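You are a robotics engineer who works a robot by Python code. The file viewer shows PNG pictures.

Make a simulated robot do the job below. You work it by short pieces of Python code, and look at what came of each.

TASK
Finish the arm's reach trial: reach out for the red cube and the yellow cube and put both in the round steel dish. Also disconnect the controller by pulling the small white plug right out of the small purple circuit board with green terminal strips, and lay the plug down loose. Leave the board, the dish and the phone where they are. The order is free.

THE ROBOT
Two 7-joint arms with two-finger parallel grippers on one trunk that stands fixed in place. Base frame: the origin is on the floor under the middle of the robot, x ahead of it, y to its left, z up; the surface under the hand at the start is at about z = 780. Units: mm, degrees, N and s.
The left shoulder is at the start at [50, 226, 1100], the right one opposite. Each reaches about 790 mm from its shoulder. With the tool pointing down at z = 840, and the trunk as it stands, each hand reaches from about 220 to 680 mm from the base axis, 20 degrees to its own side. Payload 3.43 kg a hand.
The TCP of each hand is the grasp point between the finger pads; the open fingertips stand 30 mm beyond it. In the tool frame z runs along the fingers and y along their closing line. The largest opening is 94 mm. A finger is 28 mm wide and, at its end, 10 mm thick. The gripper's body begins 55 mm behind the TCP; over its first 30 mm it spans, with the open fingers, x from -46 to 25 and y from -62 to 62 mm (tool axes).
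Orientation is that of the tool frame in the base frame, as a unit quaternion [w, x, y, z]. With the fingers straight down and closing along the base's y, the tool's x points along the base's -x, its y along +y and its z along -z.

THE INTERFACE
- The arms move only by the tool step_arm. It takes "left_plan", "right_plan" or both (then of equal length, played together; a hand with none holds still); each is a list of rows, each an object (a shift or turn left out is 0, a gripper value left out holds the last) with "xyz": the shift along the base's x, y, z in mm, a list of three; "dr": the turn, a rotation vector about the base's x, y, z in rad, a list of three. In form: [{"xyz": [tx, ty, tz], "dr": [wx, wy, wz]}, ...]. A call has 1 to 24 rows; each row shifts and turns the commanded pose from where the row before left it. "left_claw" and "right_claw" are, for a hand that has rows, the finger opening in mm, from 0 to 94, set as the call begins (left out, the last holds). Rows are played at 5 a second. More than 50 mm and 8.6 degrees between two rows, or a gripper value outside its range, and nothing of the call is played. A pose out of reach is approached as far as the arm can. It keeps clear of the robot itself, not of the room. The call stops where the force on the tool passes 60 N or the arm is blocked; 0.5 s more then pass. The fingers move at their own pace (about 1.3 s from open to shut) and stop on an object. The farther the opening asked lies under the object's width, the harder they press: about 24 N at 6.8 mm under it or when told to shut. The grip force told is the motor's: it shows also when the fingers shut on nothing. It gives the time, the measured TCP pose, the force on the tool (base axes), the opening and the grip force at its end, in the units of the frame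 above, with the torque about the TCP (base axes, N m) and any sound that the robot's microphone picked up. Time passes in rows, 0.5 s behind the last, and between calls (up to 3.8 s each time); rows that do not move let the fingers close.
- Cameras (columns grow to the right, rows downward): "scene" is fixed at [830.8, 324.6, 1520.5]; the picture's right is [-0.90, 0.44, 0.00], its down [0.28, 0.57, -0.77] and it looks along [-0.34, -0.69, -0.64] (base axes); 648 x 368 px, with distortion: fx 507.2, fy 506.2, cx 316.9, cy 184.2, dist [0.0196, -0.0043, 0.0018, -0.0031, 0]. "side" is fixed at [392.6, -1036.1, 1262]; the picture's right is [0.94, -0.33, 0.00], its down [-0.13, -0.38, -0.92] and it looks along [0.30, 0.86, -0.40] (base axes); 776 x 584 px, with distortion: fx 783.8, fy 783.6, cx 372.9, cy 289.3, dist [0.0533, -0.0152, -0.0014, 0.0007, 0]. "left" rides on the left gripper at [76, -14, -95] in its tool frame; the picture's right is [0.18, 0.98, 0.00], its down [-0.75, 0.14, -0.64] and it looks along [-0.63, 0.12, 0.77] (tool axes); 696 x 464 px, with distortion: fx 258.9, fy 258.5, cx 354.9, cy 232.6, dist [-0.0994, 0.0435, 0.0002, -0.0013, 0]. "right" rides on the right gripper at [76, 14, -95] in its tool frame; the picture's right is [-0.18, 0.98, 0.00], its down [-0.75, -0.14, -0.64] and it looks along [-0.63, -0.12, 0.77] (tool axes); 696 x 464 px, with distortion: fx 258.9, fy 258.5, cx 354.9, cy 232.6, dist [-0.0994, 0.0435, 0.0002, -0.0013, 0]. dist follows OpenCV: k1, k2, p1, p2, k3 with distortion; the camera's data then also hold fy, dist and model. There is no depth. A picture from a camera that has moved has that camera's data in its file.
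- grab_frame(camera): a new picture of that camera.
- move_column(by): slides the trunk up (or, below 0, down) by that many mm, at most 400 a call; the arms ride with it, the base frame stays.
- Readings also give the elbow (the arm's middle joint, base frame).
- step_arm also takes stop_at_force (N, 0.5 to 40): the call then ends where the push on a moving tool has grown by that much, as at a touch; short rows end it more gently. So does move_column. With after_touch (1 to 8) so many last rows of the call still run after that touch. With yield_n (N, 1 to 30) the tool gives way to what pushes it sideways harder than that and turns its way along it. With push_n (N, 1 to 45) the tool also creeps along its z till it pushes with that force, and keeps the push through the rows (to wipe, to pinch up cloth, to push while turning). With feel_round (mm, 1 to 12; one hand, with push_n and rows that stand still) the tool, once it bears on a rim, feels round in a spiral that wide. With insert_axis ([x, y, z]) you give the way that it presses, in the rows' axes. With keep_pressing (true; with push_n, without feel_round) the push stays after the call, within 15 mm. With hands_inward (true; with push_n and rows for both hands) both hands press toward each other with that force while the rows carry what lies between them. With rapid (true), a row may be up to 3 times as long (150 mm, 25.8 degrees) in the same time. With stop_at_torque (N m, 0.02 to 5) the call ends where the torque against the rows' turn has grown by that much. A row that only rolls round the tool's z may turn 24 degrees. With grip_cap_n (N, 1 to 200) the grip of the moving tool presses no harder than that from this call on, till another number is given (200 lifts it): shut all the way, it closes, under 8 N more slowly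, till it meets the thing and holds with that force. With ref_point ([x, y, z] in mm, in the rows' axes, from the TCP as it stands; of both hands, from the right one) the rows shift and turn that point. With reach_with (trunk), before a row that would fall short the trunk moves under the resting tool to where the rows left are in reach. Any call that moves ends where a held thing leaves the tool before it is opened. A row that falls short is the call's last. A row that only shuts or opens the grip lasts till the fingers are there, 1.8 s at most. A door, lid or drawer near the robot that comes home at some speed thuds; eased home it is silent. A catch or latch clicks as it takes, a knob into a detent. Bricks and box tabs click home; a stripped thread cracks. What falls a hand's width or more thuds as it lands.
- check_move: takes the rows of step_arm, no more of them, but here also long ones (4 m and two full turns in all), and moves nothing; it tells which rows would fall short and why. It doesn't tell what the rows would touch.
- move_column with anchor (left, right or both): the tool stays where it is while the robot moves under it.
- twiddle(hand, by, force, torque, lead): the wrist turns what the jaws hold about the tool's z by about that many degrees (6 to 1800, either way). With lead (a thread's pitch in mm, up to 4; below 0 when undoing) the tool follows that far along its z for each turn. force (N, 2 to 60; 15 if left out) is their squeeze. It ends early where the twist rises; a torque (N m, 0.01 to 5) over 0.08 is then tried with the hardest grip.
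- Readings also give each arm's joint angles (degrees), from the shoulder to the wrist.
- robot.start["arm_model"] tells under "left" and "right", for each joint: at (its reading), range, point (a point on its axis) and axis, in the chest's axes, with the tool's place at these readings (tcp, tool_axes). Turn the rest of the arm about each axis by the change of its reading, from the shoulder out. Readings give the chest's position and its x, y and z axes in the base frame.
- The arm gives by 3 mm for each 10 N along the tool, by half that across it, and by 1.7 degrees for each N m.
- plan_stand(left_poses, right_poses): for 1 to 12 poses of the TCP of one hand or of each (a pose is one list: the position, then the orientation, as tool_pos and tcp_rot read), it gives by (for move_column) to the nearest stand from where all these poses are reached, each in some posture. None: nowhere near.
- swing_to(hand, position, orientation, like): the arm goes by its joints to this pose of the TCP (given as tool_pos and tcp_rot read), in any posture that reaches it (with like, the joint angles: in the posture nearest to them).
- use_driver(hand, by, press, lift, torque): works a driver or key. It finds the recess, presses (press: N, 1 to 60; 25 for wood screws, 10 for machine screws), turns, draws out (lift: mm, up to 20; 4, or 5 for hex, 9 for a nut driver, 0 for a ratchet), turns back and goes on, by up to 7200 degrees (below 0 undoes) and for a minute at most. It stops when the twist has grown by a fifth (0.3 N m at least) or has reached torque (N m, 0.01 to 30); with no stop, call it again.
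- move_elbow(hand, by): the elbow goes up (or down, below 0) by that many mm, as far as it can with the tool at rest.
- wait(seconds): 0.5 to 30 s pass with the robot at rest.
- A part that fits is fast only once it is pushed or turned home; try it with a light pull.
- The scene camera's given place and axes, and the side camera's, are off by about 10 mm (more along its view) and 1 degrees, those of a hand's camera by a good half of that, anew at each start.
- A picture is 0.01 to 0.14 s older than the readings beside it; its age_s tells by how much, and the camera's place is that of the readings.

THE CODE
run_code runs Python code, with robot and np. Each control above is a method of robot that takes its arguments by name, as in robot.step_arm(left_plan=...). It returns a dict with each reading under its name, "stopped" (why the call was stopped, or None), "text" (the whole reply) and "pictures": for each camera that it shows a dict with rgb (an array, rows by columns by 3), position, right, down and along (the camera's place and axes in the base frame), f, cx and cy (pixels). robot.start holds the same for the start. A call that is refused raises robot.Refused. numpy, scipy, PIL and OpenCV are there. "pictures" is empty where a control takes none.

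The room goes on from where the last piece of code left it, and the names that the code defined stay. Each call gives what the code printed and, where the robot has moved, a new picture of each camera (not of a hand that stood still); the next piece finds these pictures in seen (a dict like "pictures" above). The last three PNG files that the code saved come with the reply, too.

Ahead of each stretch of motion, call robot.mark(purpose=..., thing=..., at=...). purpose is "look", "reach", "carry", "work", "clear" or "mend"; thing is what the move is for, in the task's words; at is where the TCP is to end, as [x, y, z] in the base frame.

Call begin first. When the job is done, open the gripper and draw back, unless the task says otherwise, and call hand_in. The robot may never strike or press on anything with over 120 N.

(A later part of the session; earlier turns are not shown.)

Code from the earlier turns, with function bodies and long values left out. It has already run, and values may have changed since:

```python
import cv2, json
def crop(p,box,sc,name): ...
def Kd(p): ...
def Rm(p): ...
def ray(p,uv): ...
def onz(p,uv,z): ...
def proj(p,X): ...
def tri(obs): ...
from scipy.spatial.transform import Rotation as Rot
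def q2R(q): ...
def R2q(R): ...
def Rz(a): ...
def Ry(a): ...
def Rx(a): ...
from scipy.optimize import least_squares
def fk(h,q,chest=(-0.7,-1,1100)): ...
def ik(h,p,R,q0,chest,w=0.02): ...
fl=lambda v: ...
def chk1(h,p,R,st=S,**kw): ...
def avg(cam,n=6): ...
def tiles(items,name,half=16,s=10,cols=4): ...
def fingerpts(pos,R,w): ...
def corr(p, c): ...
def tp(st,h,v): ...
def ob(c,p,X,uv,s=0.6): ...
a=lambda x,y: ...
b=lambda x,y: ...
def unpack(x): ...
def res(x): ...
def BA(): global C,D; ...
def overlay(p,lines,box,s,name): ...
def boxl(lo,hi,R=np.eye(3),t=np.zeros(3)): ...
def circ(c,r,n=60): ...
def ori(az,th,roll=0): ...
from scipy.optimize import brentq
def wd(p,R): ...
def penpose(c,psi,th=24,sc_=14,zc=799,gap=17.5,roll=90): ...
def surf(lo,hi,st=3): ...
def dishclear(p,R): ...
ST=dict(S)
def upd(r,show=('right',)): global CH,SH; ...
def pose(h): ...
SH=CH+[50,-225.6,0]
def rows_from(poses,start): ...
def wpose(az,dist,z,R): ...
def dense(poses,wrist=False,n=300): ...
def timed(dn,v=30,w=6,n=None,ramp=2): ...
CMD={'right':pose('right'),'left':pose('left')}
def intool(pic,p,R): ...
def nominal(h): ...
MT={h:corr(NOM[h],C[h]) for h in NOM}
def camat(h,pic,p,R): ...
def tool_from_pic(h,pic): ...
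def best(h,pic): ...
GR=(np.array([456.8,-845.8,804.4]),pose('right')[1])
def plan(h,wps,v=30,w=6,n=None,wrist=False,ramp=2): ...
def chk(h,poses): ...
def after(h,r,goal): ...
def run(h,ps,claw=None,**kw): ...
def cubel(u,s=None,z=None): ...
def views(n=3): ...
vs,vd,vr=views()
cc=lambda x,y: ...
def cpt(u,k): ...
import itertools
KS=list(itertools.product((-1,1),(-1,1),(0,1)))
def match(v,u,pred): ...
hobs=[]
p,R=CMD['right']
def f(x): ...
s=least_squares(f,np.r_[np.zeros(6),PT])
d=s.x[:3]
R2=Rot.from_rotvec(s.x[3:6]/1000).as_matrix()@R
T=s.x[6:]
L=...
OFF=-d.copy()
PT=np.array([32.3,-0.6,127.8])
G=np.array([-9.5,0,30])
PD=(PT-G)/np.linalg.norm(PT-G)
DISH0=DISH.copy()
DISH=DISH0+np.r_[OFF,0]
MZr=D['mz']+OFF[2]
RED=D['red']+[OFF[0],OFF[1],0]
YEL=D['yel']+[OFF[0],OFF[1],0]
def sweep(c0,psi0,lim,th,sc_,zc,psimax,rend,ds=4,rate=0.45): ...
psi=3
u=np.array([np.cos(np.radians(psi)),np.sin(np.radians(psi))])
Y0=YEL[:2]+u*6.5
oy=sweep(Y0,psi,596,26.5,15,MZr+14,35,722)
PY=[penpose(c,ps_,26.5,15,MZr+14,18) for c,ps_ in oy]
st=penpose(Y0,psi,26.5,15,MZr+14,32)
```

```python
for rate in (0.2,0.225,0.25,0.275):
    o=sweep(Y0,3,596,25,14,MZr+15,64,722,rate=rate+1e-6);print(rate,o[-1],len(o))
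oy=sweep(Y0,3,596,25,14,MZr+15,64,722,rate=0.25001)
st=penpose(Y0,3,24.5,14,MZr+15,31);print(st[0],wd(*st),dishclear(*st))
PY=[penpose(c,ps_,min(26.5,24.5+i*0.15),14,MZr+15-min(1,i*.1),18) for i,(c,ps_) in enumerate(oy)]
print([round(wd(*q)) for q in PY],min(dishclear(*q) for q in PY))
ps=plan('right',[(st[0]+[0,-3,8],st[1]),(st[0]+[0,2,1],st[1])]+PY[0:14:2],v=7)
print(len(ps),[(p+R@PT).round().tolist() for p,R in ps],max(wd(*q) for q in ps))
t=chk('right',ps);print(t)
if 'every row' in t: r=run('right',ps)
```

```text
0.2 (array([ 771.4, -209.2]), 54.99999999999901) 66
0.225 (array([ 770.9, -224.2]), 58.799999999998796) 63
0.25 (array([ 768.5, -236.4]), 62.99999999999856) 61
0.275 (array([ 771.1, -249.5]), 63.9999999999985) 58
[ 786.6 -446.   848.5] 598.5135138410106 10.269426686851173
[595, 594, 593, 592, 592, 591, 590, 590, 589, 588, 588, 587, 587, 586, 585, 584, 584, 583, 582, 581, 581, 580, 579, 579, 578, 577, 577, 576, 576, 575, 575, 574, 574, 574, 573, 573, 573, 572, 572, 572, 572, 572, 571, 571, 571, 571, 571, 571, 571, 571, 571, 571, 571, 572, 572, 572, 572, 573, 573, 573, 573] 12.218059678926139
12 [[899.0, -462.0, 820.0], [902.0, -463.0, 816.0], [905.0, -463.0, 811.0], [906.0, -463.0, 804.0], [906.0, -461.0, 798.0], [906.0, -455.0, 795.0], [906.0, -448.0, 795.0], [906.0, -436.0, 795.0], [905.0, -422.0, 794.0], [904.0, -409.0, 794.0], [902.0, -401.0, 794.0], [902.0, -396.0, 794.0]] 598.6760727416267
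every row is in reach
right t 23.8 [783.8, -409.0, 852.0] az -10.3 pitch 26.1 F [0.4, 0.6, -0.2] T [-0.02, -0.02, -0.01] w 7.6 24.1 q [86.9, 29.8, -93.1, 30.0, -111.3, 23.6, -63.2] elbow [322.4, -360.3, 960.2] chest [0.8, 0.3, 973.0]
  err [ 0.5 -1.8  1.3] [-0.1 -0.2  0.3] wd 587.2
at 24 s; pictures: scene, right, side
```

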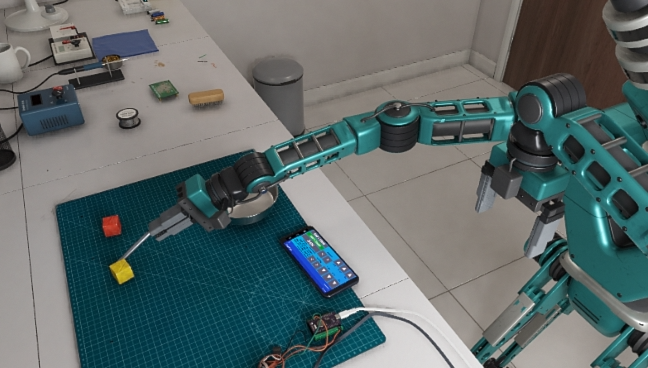

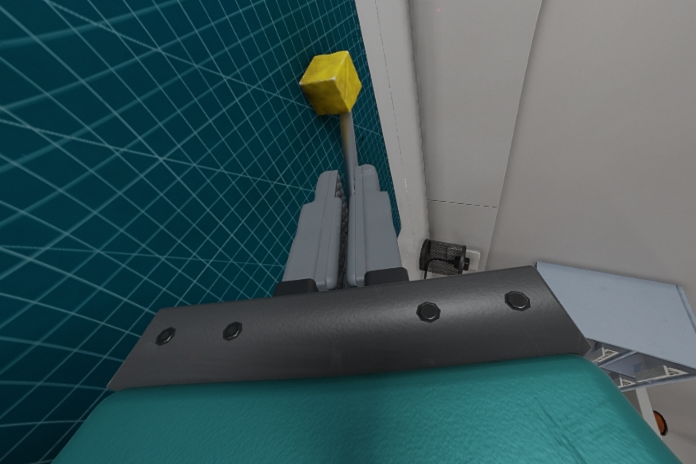

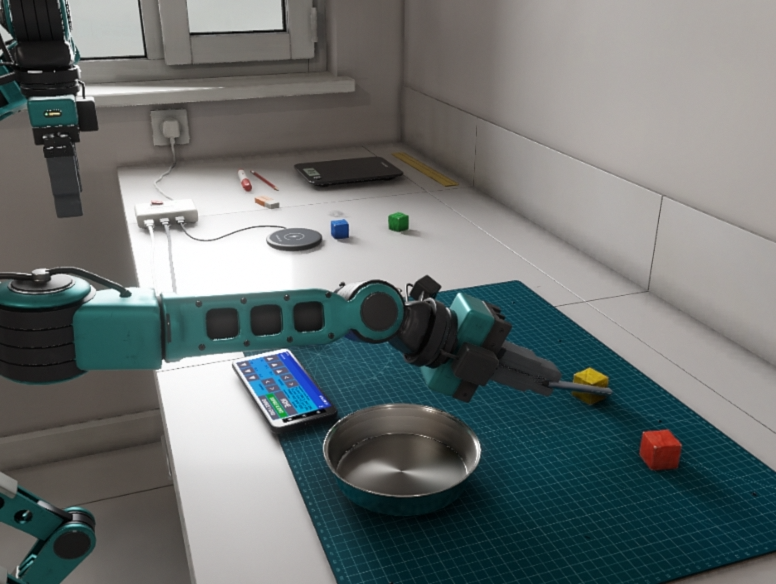

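```python
from scipy.optimize import minimize
def cmask(v,n):
    h=cv2.cvtColor(v['rgb'],cv2.COLOR_RGB2HSV).astype(int);H,Sa,V=h[...,0],h[...,1],h[...,2]
    m=((H>15)&(H<40)) if n=='yel' else ((H<10)|(H>170))
    return m&(Sa>110)&(V>35), (H>75)&(H<105)&(Sa>110)
def fitcube(n,u0,vws,z=None):
    dat=[]
    for v in vws:
        m,bg=cmask(v,n);c=proj(v,cpt(u0,(0,0,.5)))[0];ys,xs=np.mgrid[:m.shape[0],:m.shape[1]];rad=45*v['f']/np.linalg.norm(cpt(u0,(0,0,.5))-v['position'])
        w=np.hypot(xs-c[0],ys-c[1])<rad;dat.append((v,np.c_[xs[w&m],ys[w&m]],np.c_[xs[w&bg],ys[w&bg]]))
    def cost(u):
        t=0
        for v,fg,bg in dat:
            H=cv2.convexHull(proj(v,[cpt(u,k) for k in KS]).astype(np.float32))[:,0];e=np.roll(H,-1,0)-H;nn=np.c_[e[:,1],-e[:,0]]/np.linalg.norm(e,axis=1)[:,None]
            sdf=lambda X:((X[:,None]-H)*nn).sum(2).max(1)
            t+=((1+np.tanh(sdf(fg))).sum()+(1-np.tanh(sdf(bg))).sum())/max(len(fg),1)
        return t
    bs=min((minimize(cost,np.array(u0)+[0,0,a],method='Nelder-Mead',options=dict(initial_simplex=np.array(u0)+[0,0,a]+np.r_[np.zeros((1,3)),np.diag([4,4,10.])],xatol=.05,fatol=1e-5)) for a in (0,-30,30)),key=lambda s:s.fun)
    return bs.x
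def mviews(n=2):
    return corr(avg('scene',n),C['scene']),corr(avg('side',n),C['side']),camat('right',avg('right',n),CMD['right'][0]-OFF,CMD['right'][1])
def look(n,guess):
    vs,vd,vr=mviews();u=fitcube(n,np.array(guess,float)-[OFF[0],OFF[1],0],[vs,vd]);p,R=CMD['right'];p=p-OFF
    L=cubel(u)+[np.array([p+R@G,p+R@PT])]
    for v,nm,hw,s in ((vs,'a.png',30,10),(vd,'b.png',50,6),(vr,'c.png',75,4)):
        c=proj(v,cpt(u,(0,0,.5)))[0];overlay(v,L,(c[0]-hw,c[1]-hw,c[0]+hw,c[1]+hw),s,nm)
    dd=(R@PD)[:2];dd/=np.linalg.norm(dd);e=(p+R@PT)[:2]-u[:2]
    print(n,u+[OFF[0],OFF[1],0],'pen az',round(np.degrees(np.arctan2(dd[1],dd[0])),1),'tip beyond',round(e@dd,1),'gap',round(e[0]*dd[1]-e[1]*dd[0],1))
    return u+[OFF[0],OFF[1],0]
print(oy[12]);u=look('yel',[*oy[12][0],oy[12][1]])
```

```text
(array([ 884.6, -382.3]), 15.000000000000082)
yel [ 883.4 -384.8   18.9] pen az 15.1 tip beyond 14.6 gap 16.3
at 24 s; pictures: a.png, b.png, c.png
```

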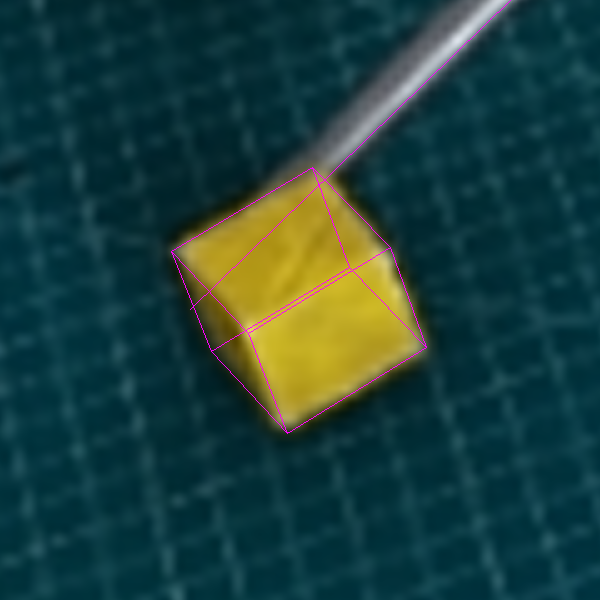

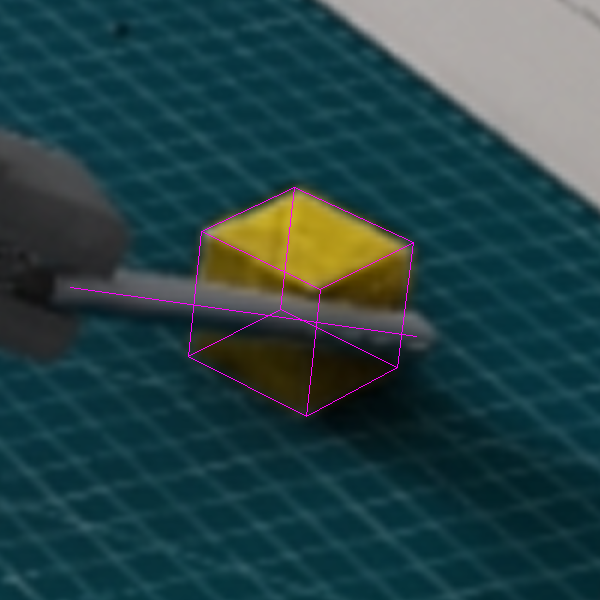

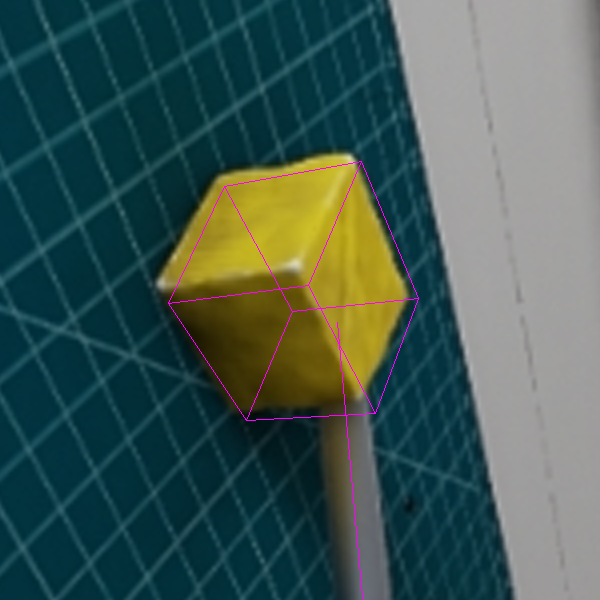

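```python
robot.mark(purpose='work',thing='yellow cube, swept into reach with the stylus',at=fl(PY[-1][0]))
ps=plan('right',PY[15::3],v=11,w=3.5);print(len(ps),PY[-1][0],ps[-1][0])
t=chk('right',ps);print(t)
if 'every row' in t:
    r=run('right',ps);YEL=look('yel',[*oy[-1][0],oy[-1][1]])
```

```text
16 [ 719.3 -328.2  851.1] [ 719.3 -328.2  851.1]
every row is in reach
right t 27.4 [720.4, -328.5, 851.7] az 37.2 pitch 26.4 F [0.1, 0.6, 0.0] T [-0.04, 0.01, 0.04] w 7.6 23.8 q [75.9, 39.5, -61.9, 41.5, -62.7, 48.3, -146.6] elbow [291.1, -404.8, 925.0] chest [0.8, 0.3, 973.0]
  err [ 1.1 -0.3  0.6] [ 0.1 -0.1 -0.2] wd 574.0
yel [ 763.3 -244.7  124.1] pen az 62.9 tip beyond 22.6 gap 19.2
at 27 s; pictures: scene, right, side, a.png, b.png, c.png
```

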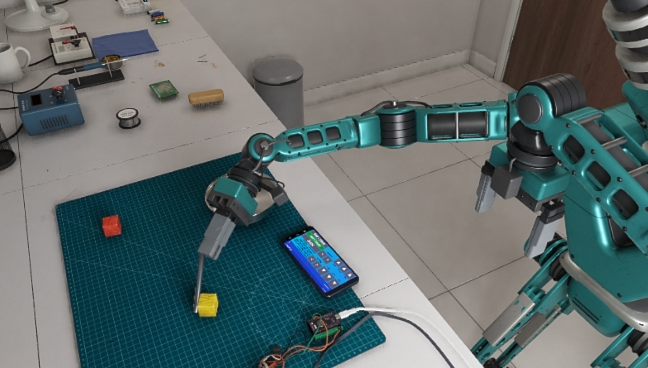

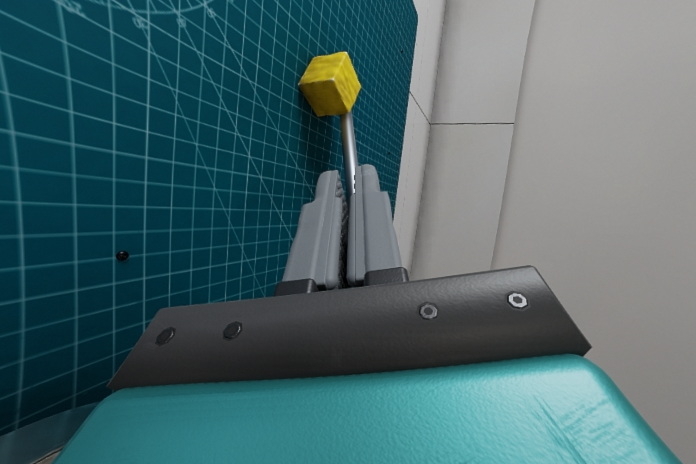

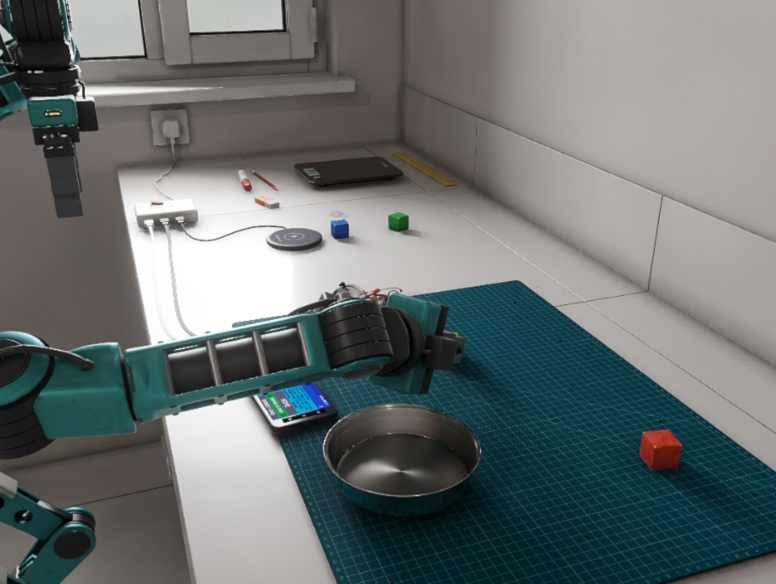

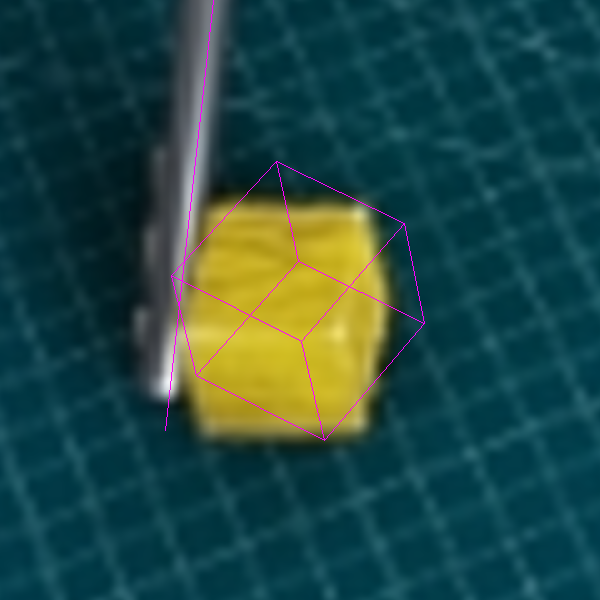

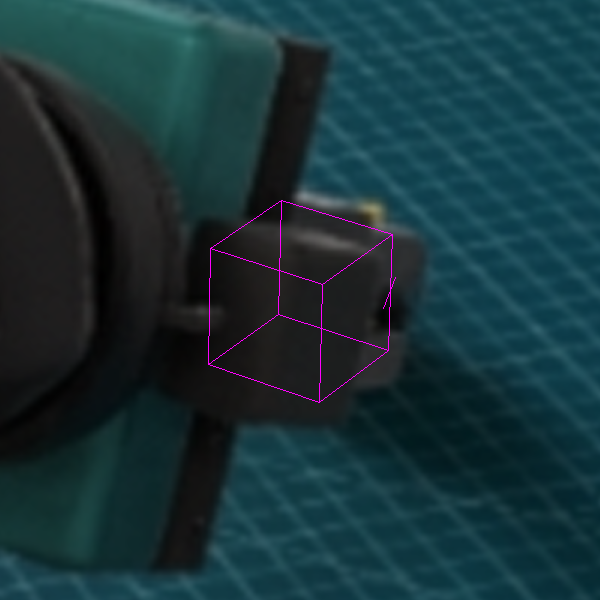

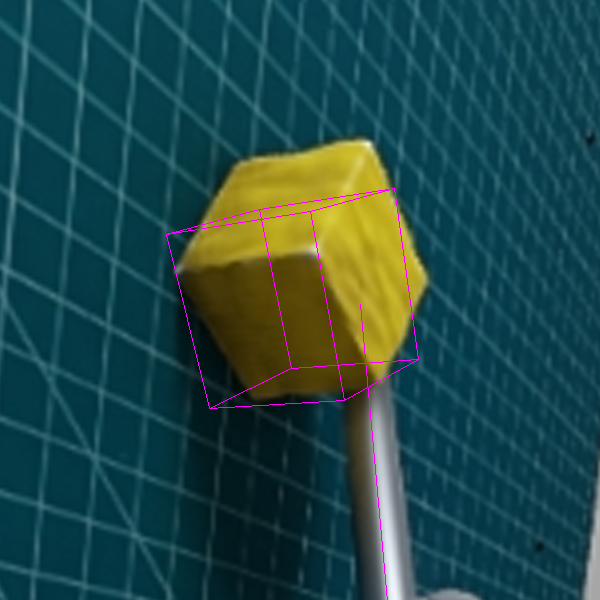

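```python
rs=penpose(RED,-6,23,7,MZr+17,25);print(rs[0],wd(*rs),dishclear(*rs),rs[0]+rs[1]@PT)
robot.mark(purpose='reach',thing='red cube, with the stylus',at=fl(rs[0]))
up=lambda q,h:(q[0]+[0,0,h],q[1])
m1=up(penpose([835,-330],42,26,14,MZr+14,18),10);m2=up(penpose([880,-440],8,24.5,12,MZr+16,18),28)
ps=plan('right',[m1,m2,up(rs,27)],v=18,w=5.5,wrist=True)
print(len(ps),[(p+R@PT).round().tolist() for p,R in ps],[round(wd(*q)) for q in ps],min(dishclear(*q) for q in ps))
t=chk('right',ps);print(t)
if 'every row' in t:
    r=run('right',ps)
    vs,vd,vr=mviews(3);YEL=fitcube('yel',[764,-238,63],[vs,vd])+[OFF[0],OFF[1],0];print(YEL)
    p,R=CMD['right'];p=p-OFF;L=cubel(D['red'])+[np.array([p+R@G,p+R@PT])]
    overlay(vs,L,(85,170,165,250),10,'a.png');overlay(vd,L,(580,390,700,480),8,'b.png');overlay(vr,L,(260,40,400,200),6,'c.png')
```

```text
[ 765.7 -506.8  850.3] 598.887775620493 4.029716362173266 [ 883.  -539.5  799.8]
16 [[796.0, -240.0, 794.0], [806.0, -254.0, 795.0], [821.0, -275.0, 797.0], [836.0, -297.0, 800.0], [850.0, -321.0, 802.0], [861.0, -345.0, 805.0], [872.0, -365.0, 808.0], [882.0, -382.0, 812.0], [889.0, -398.0, 816.0], [894.0, -415.0, 819.0], [895.0, -435.0, 822.0], [893.0, -460.0, 825.0], [890.0, -488.0, 826.0], [887.0, -514.0, 827.0], [885.0, -531.0, 827.0], [883.0, -539.0, 827.0]] [575, 577, 580, 583, 586, 586, 586, 586, 585, 585, 585, 585, 588, 593, 596, 597] 12.12806279071171
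every row is in reach
right t 30.8 [767.4, -506.9, 878.2] az -31.1 pitch 23.2 F [0.0, 1.0, -1.1] T [0.03, 0.01, -0.01] w 7.6 23.8 q [88.7, 25.2, -97.4, 13.4, -123.6, 27.5, -44.3] elbow [334.7, -337.8, 966.4] chest [0.8, 0.3, 973.0]
  err [ 1.7 -0.1  0.9] [ 0.2  0.1 -0.1] wd 599.3
[ 766.9 -242.3  147.2]
at 31 s; pictures: scene, right, side, a.png, b.png, c.png
```

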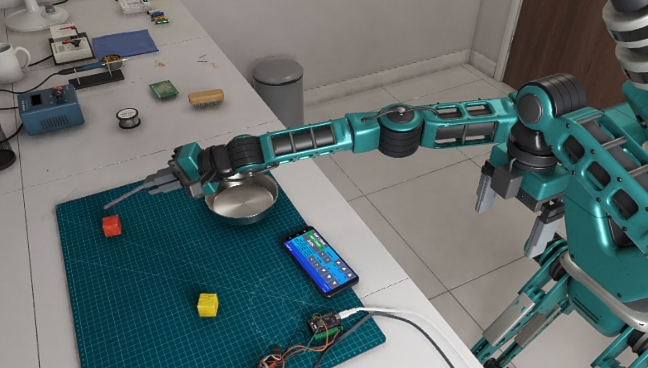

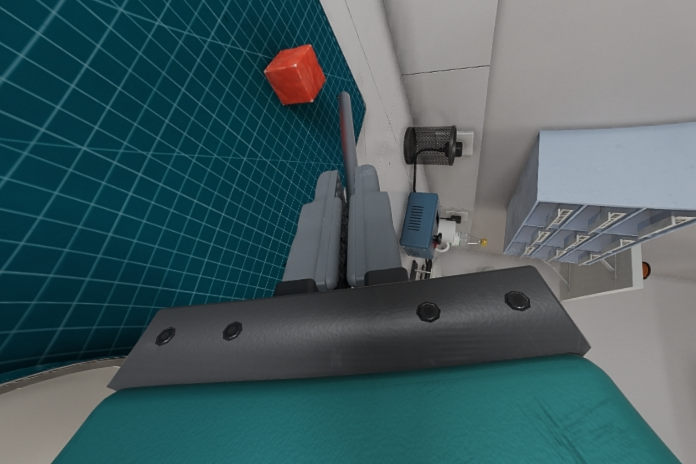

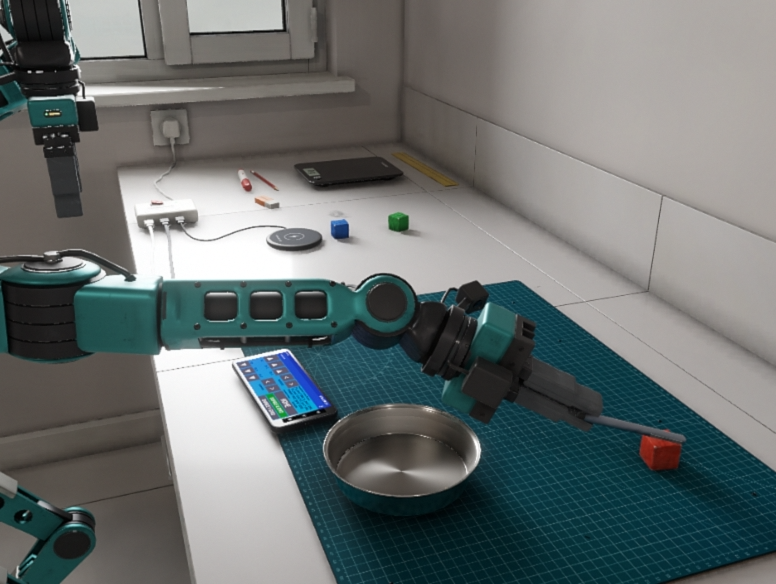

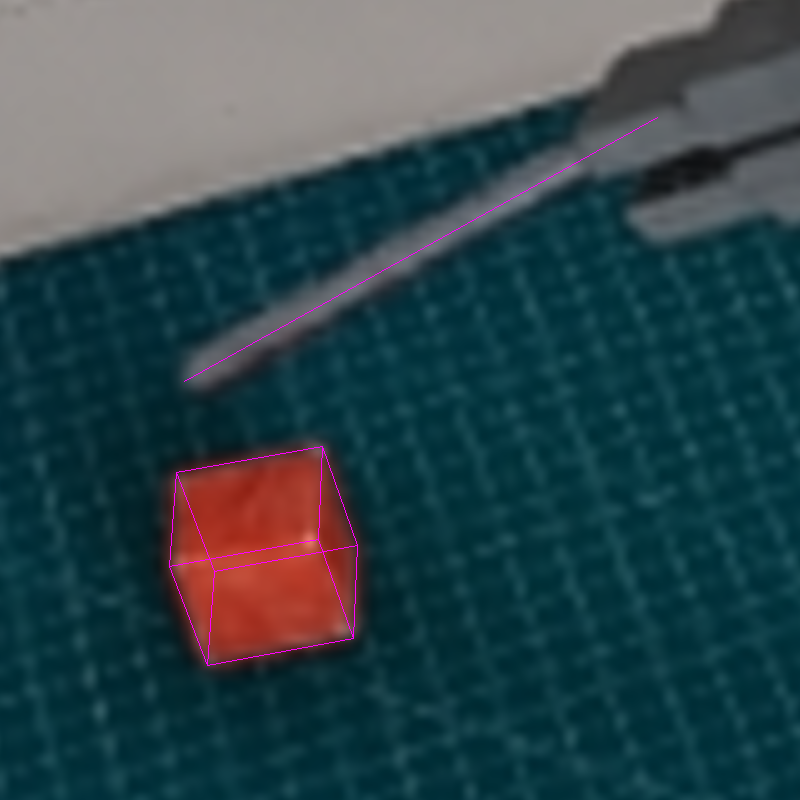

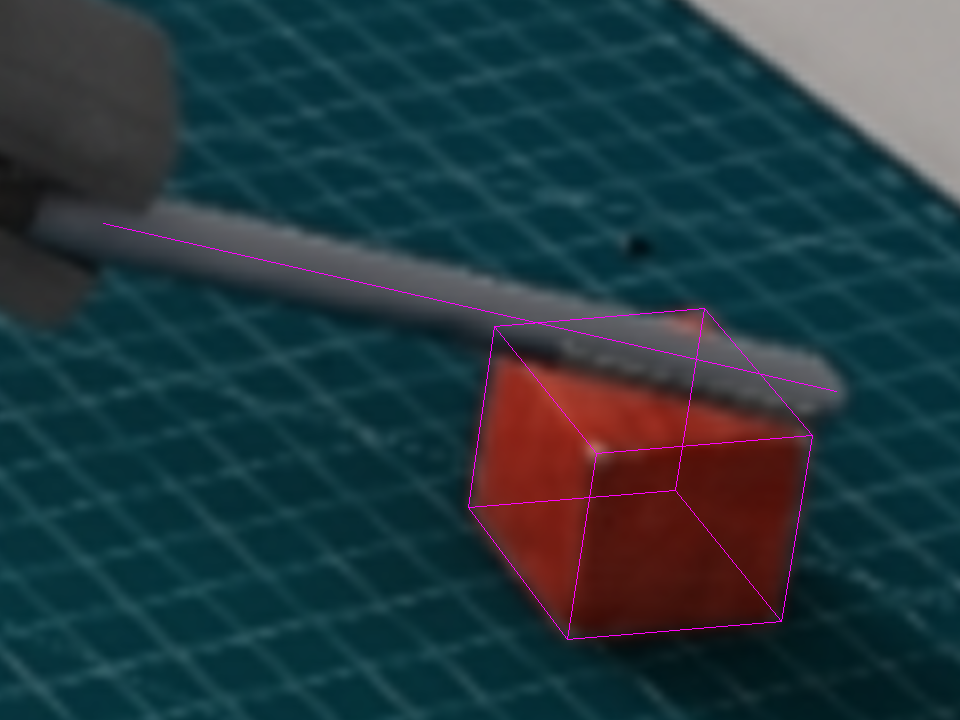

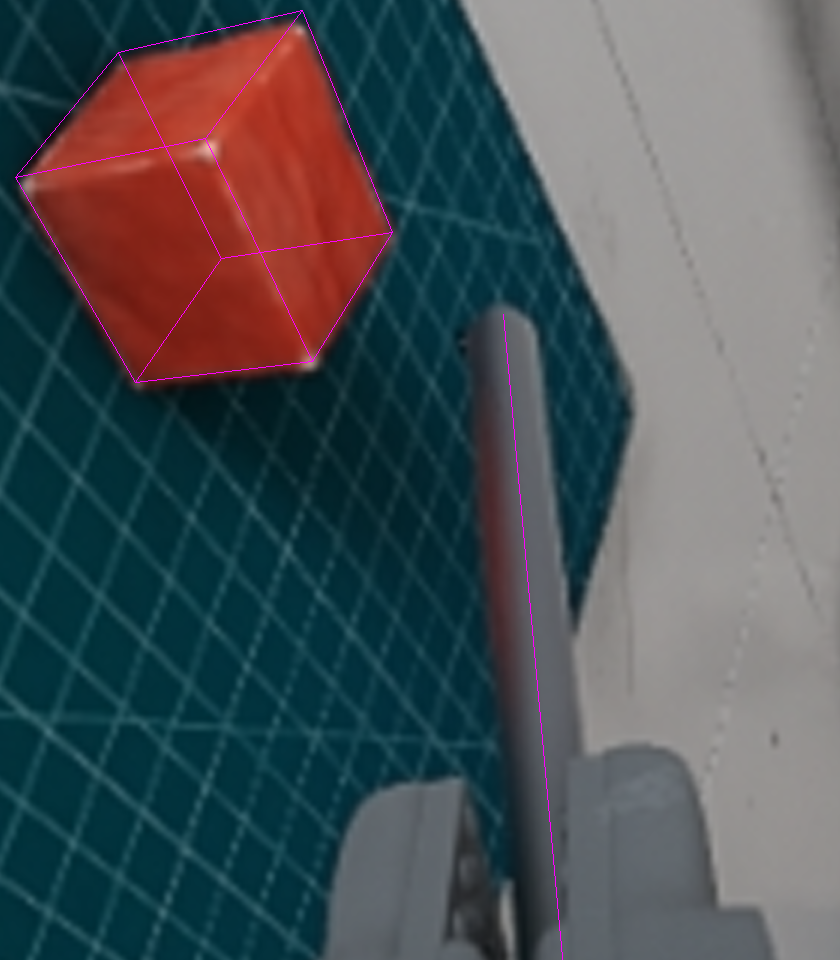

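```python
for roll in (90,95,100,105,110,120):
    for psi in (-9,-6,-3):
        th=brentq(lambda t:dishclear(*penpose(RED,psi,t,9,MZr+17,19,roll))-5.5,12,30)
        print(roll,psi,round(th,1),round(wd(*penpose(RED,psi,th,9,MZr+17,19,roll)),1),end=' | ')
    print()
print(wd(*CMD['right']),np.linalg.norm(np.diff(fk('right',ST['right_joint angles'])[2][[1,5]],axis=0)))
```

```text
90 -9 23.8 602.5 | 90 -6 23.7 600.8 | 90 -3 23.3 599.7 | 
95 -9 22.4 600.9 | 95 -6 22.2 599.1 | 95 -3 22.1 598.5 | 
100 -9 21.1 599.4 | 100 -6 21.2 598.2 | 100 -3 21.5 598.2 | 
105 -9 20.3 598.8 | 105 -6 20.8 598.2 | 105 -3 21.3 598.7 | 
110 -9 20.1 598.9 | 110 -6 20.8 598.7 | 110 -3 21.2 599.1 | 
120 -9 19.8 599.1 | 120 -6 20.2 598.6 | 120 -3 20.3 599.0 | 
597.8196813304635 598.435570666275
at 31 s; pictures: none, as the robot has not moved
```

```python
def rpose(c,psi,i,s_=9):
    f=min(1,i/30);return penpose(c,psi,21.6+4.4*f,s_,MZr+17-4*f,18,100-10*f)
def rsweep(c0,psi0,i0,s_,rend,rate,lim=597.3,psimax=66):
    c=np.array(c0[:2],float);psi=psi0;out=[(c.copy(),psi,i0)];i=i0
    while np.hypot(*(c-SH[:2]))>rend and len(out)<120:
        c=c+4*np.array([-np.sin(np.radians(psi)),np.cos(np.radians(psi))]);i+=1
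        for k in range(int(4*rate/.05+.01)):
            if psi+.05<=psimax and wd(*rpose(c,psi+.05,i,s_))<lim: psi+=.05
        out.append((c.copy(),psi,i))
    return out
orr=rsweep(RED,-5,0,9,728,0.3125);PR=[rpose(*o) for o in orr]
print(orr[-1],[round(wd(*q),1) for q in PR][::3],[round(dishclear(*q),1) for q in PR][::3])
a1=penpose(RED,-5,21.6,7,MZr+17,25,100);a2=penpose(RED,-5,21.6,8.3,MZr+17,20.5,100);print(wd(*a1),wd(*a2),dishclear(*a1),dishclear(*a2))
ps=plan('right',[up(a1,3),a2]+PR[1:12:2],v=5)
print(len(ps),[round(wd(*q),1) for q in ps],min(dishclear(*q) for q in ps))
t=chk('right',ps);print(t)
if 'every row' in t:
    robot.mark(purpose='work',thing='red cube, swept into reach with the stylus',at=fl(PR[-1][0]))
    r=run('right',ps,stop_at_force=6);print(orr[11]);u=look('red',[*orr[11][0],orr[11][1]])
```

```text
(array([ 768.8, -316.7]), 60.79999999999867, 60) [np.float64(598.3), np.float64(595.8), np.float64(593.5), np.float64(591.8), np.float64(590.5), np.float64(589.8), np.float64(589.6), np.float64(590.0), np.float64(590.9), np.float64(592.3), np.float64(594.3), np.float64(596.1), np.float64(597.3), np.float64(597.3), np.float64(597.2), np.float64(597.1), np.float64(597.3), np.float64(597.2), np.float64(597.3), np.float64(597.2), np.float64(597.2)] [np.float64(6.4), np.float64(6.5), np.float64(6.4), np.float64(6.1), np.float64(5.9), np.float64(5.6), np.float64(5.5), np.float64(5.8), np.float64(6.4), np.float64(7.3), np.float64(8.1), np.float64(8.1), np.float64(8.1), np.float64(8.1), np.float64(8.1), np.float64(8.1), np.float64(8.1), np.float64(8.1), np.float64(8.1), np.float64(8.1), np.float64(8.1)]
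598.1265570466205 598.252472211717 6.392001158944825 6.418469451923874
13 [np.float64(597.7), np.float64(597.4), np.float64(597.2), np.float64(597.3), np.float64(597.5), np.float64(598.0), np.float64(598.3), np.float64(597.9), np.float64(596.6), np.float64(594.1), np.float64(592.2), np.float64(591.3), np.float64(590.9)] 6.023517830150258
every row is in reach
right t 33.9 [769.8, -482.5, 850.2] az -17.6 pitch 23.0 F [-1.0, 0.1, -0.8] T [0.0, 0.01, -0.03] w 7.6 23.9 q [86.6, 32.8, -96.3, 26.0, -113.9, 19.7, -63.8] elbow [313.9, -373.1, 954.3] chest [0.8, 0.3, 973.0]
  err [ 0.3 -0.6 -1.2] [-0.2 -0.1  0.2] wd 591.3
(array([ 879., -470.]), 7.4999999999999725, 11)
red [ 879.1 -470.1   12. ] pen az 7.5 tip beyond 8.2 gap 18.0
at 34 s; pictures: scene, right, side, a.png, b.png, c.png
```

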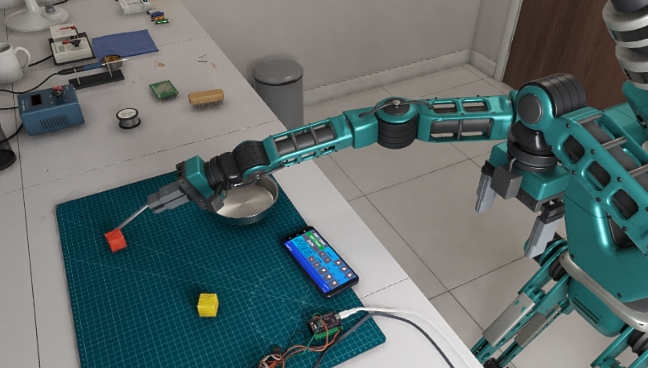

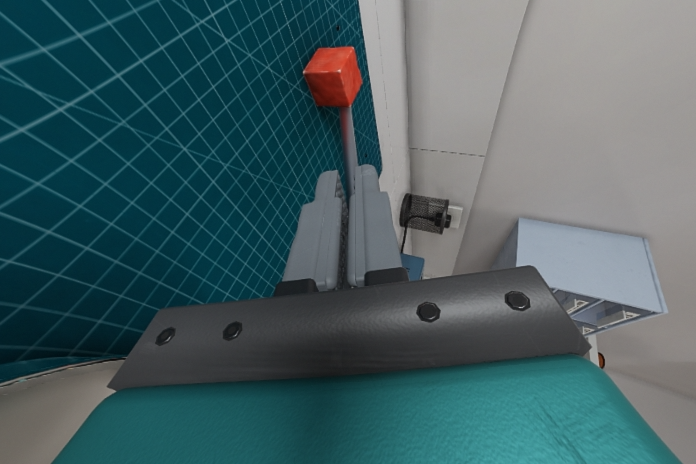

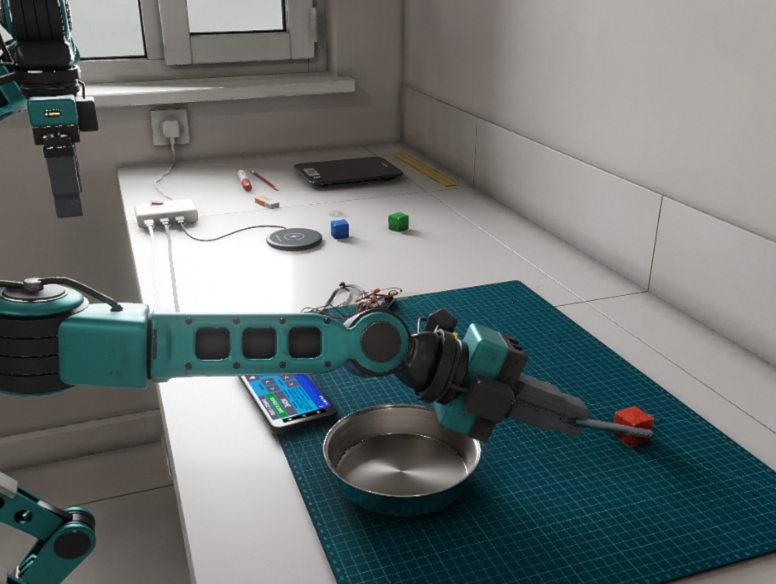

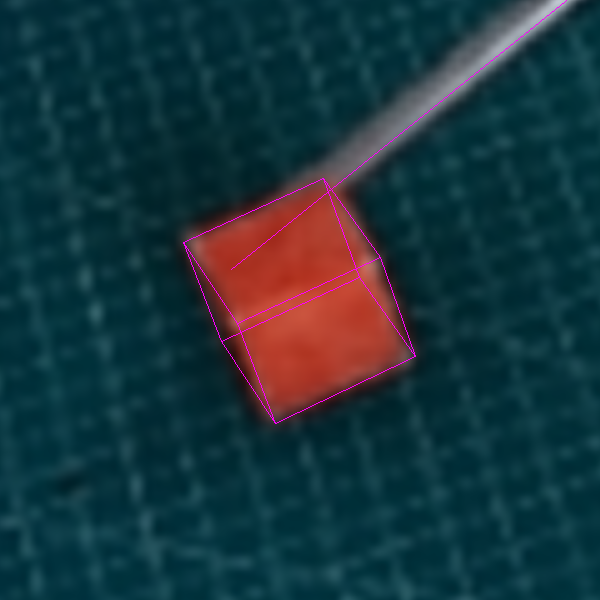

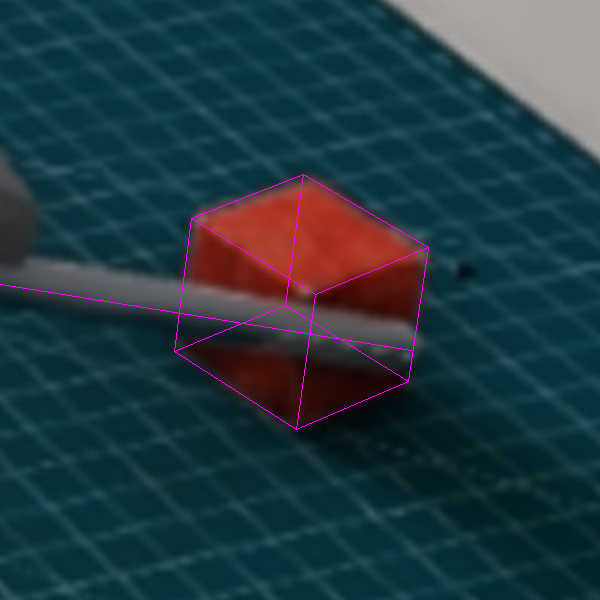

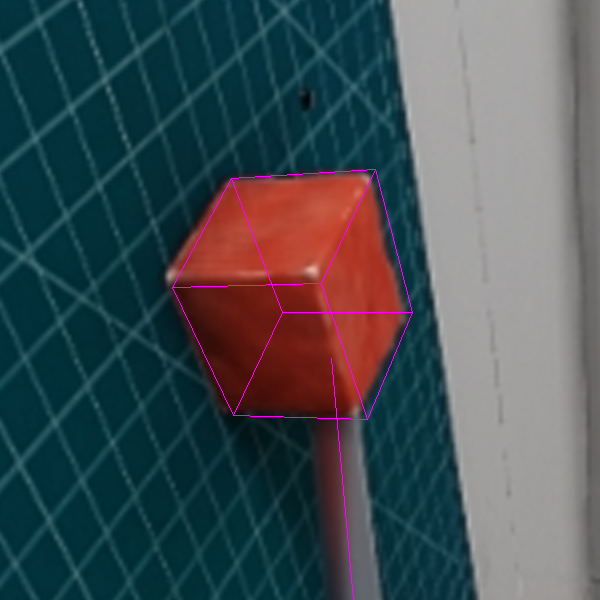

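```python
ps=plan('right',PR[14:36:3],v=9,w=3.5);print(len(ps))
t=chk('right',ps);print(t)
if 'every row' in t:
    r=run('right',ps);print(orr[35]);u=look('red',[*orr[35][0],orr[35][1]])
```

```text
10
every row is in reach
right t 36.3 [756.5, -447.5, 850.6] az 12.0 pitch 25.9 F [0.7, 0.5, 0.6] T [0.02, 0.03, 0.03] w 7.6 23.6 q [82.2, 31.9, -63.2, 14.6, -66.5, 38.7, -144.5] elbow [315.0, -372.3, 947.3] chest [0.8, 0.4, 973.0]
  err [ 0.9 -1.1 -0.6] [-0.  -0.1  0.2] wd 598.6
(array([ 843.7, -382. ]), 37.35, 35)
red [ 844. -383.   37.] pen az 37.4 tip beyond 8.6 gap 17.2
at 36 s; pictures: scene, right, side, a.png, b.png, c.png
```

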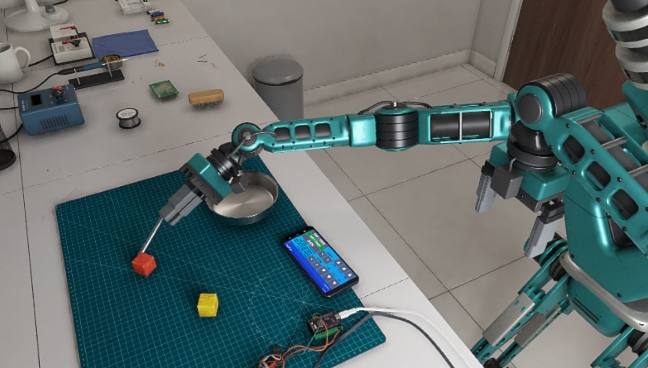

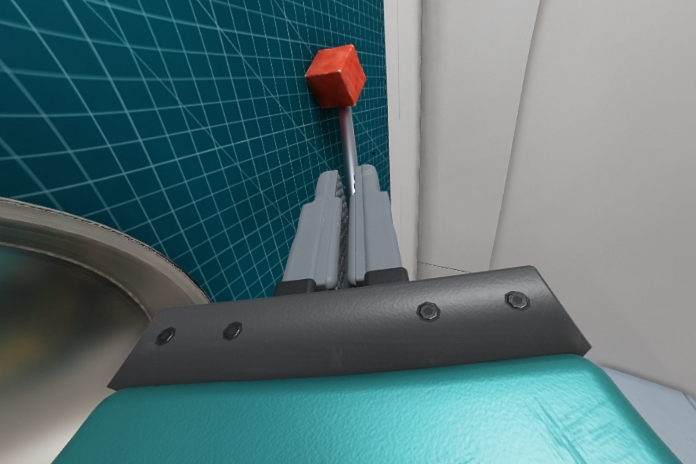

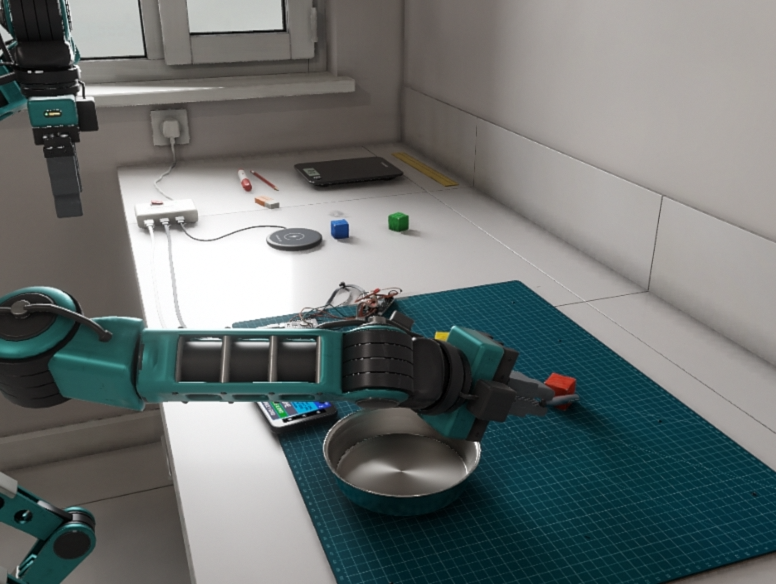

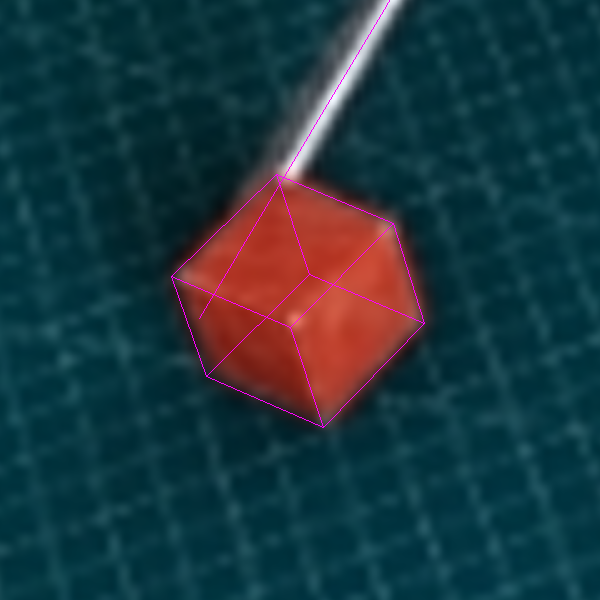

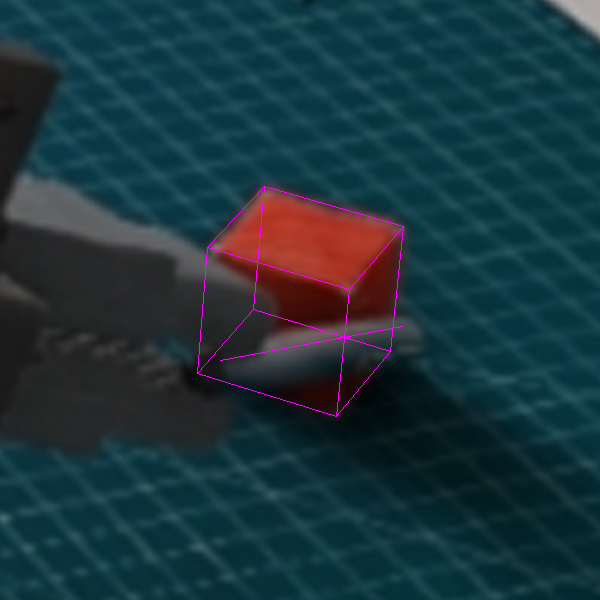

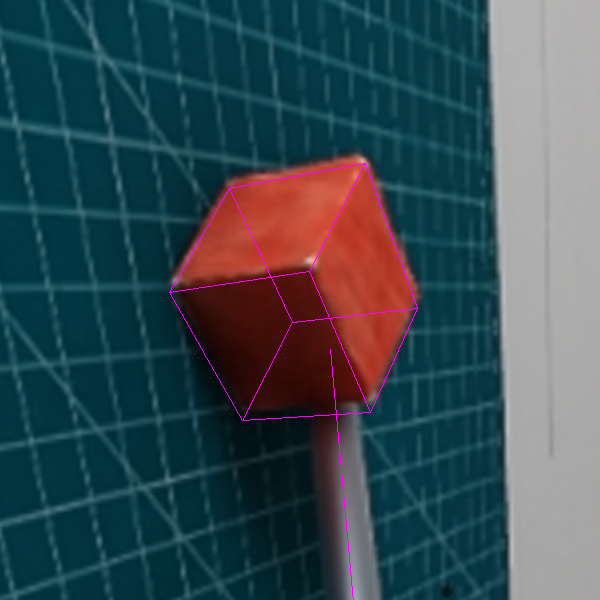

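```python
ps=plan('right',PR[39::3],v=9,w=3.5);print(len(ps),ps[-1][0],PR[-1][0])
t=chk('right',ps);print(t)
if 'every row' in t:
    r=run('right',ps)
    vs,vd,vr=mviews(2)
    RED=fitcube('red',[765,-314,61],[vs,vr])+[OFF[0],OFF[1],0];print(RED)
    YEL=fitcube('yel',[764,-238,63],[vs,vr])+[OFF[0],OFF[1],0];print(YEL)
    for n,u in (('red',RED),('yel',YEL)):
        for th in (26,30,35,40,45):
            R=ori((u[2]+45)%90-45,th);p=np.array([u[0],u[1],MZr+15])-R@[-5,0,20];print(n,th,p,round(wd(p,R),1),(p+R@[-14,0,30])[2]-MZr)
```

```text
9 [ 713.7 -410.9  851.2] [ 713.7 -410.9  851.2]
every row is in reach
right t 38.3 [712.6, -411.4, 851.1] az 35.4 pitch 26.2 F [-0.3, 0.5, 0.3] T [-0.02, -0.04, 0.0] w 7.6 23.9 q [80.8, 35.2, -57.0, 16.6, -59.5, 60.3, -163.1] elbow [307.3, -386.4, 944.2] chest [0.8, 0.4, 973.0]
  err [-1.1 -0.5 -0.1] [-0.   0.2  0.1] wd 596.8
[ 768.5 -316.5   61.2]
[ 766.7 -241.    38.5]
red 26 [ 754.6 -308.9  813.6] 560.1 2.527142115416723
red 30 [ 755.5 -309.4  814.7] 564.8 2.205771365940109
red 35 [ 756.6 -310.   815.9] 572.3 1.8918672378886185
red 40 [ 757.9 -310.7  817. ] 581.5 1.6777239150637797
red 45 [ 759.2 -311.4  818. ] 592.1 1.5649711574556022
yel 26 [ 754.4 -250.8  813.6] 590.3 2.527142115416723
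yel 30 [ 755.1 -250.2  814.7] 593.3 2.205771365940109
yel 35 [ 756.1 -249.4  815.9] 598.3 1.8918672378886185
yel 40 [ 757.2 -248.5  817. ] 604.8 1.6777239150637797
yel 45 [ 758.4 -247.6  818. ] 612.6 1.5649711574556022
at 38 s; pictures: scene, right, side
```

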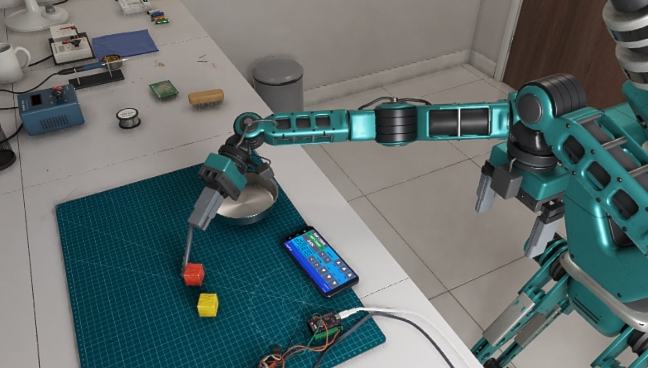

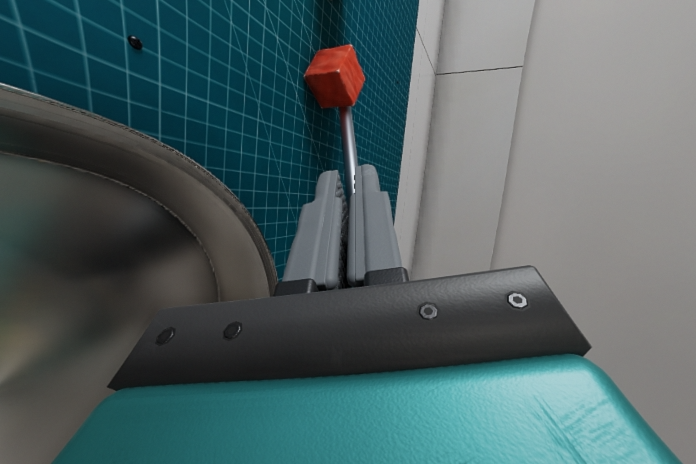

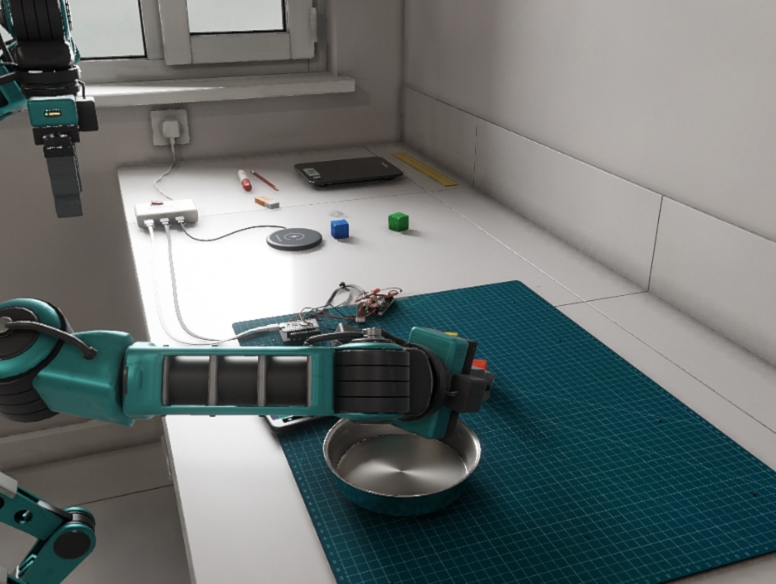

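```python
YEL=np.array([766.9,-241.5,61.])
robot.mark(purpose='carry',thing='grey stylus, back to its place',at=fl(GR[0]))
ps=plan('right',[wpose(-26.5,593,950,ori(20,26,86)),wpose(-33,586,975,ori(-25,25,55)),wpose(-43,586,965,ori(-66,23,12)),up(GR,50)],v=36,w=8.2,wrist=True)
print(len(ps),[(p+R@PT).round().tolist() for p,R in ps],[round(wd(*q)) for q in ps],min(dishclear(*q) for q in ps))
if len(ps)<=24:
    t=chk('right',ps);print(t)
    if 'every row' in t: r=run('right',ps)
```

```text
24 [[798.0, -324.0, 797.0], [815.0, -336.0, 802.0], [836.0, -358.0, 811.0], [849.0, -387.0, 819.0], [856.0, -420.0, 826.0], [860.0, -455.0, 832.0], [858.0, -492.0, 837.0], [854.0, -529.0, 841.0], [845.0, -567.0, 845.0], [834.0, -605.0, 850.0], [822.0, -642.0, 856.0], [809.0, -677.0, 864.0], [794.0, -710.0, 871.0], [775.0, -742.0, 876.0], [754.0, -773.0, 880.0], [730.0, -802.0, 882.0], [702.0, -830.0, 881.0], [671.0, -857.0, 879.0], [637.0, -883.0, 875.0], [598.0, -908.0, 868.0], [559.0, -933.0, 858.0], [519.0, -955.0, 848.0], [492.0, -968.0, 841.0], [479.0, -975.0, 837.0]] [596, 595, 593, 592, 591, 589, 588, 588, 587, 586, 586, 586, 586, 586, 586, 586, 586, 586, 586, 586, 586, 586, 586, 586] 10.492115592099708
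every row is in reach
right t 43.6 [455.8, -845.9, 855.9] az -80.8 pitch 21.9 F [-0.8, 1.0, -0.1] T [0.0, -0.01, 0.0] w 7.6 24.0 q [87.5, 64.8, -101.1, 31.4, -146.5, 47.1, 79.9] elbow [195.3, -493.5, 960.3] chest [0.3, 0.7, 972.1]
  err [-1.  -0.1  1.5] [ 0.1 -0.1 -0.2] wd 585.9
at 44 s; pictures: scene, right, side
```

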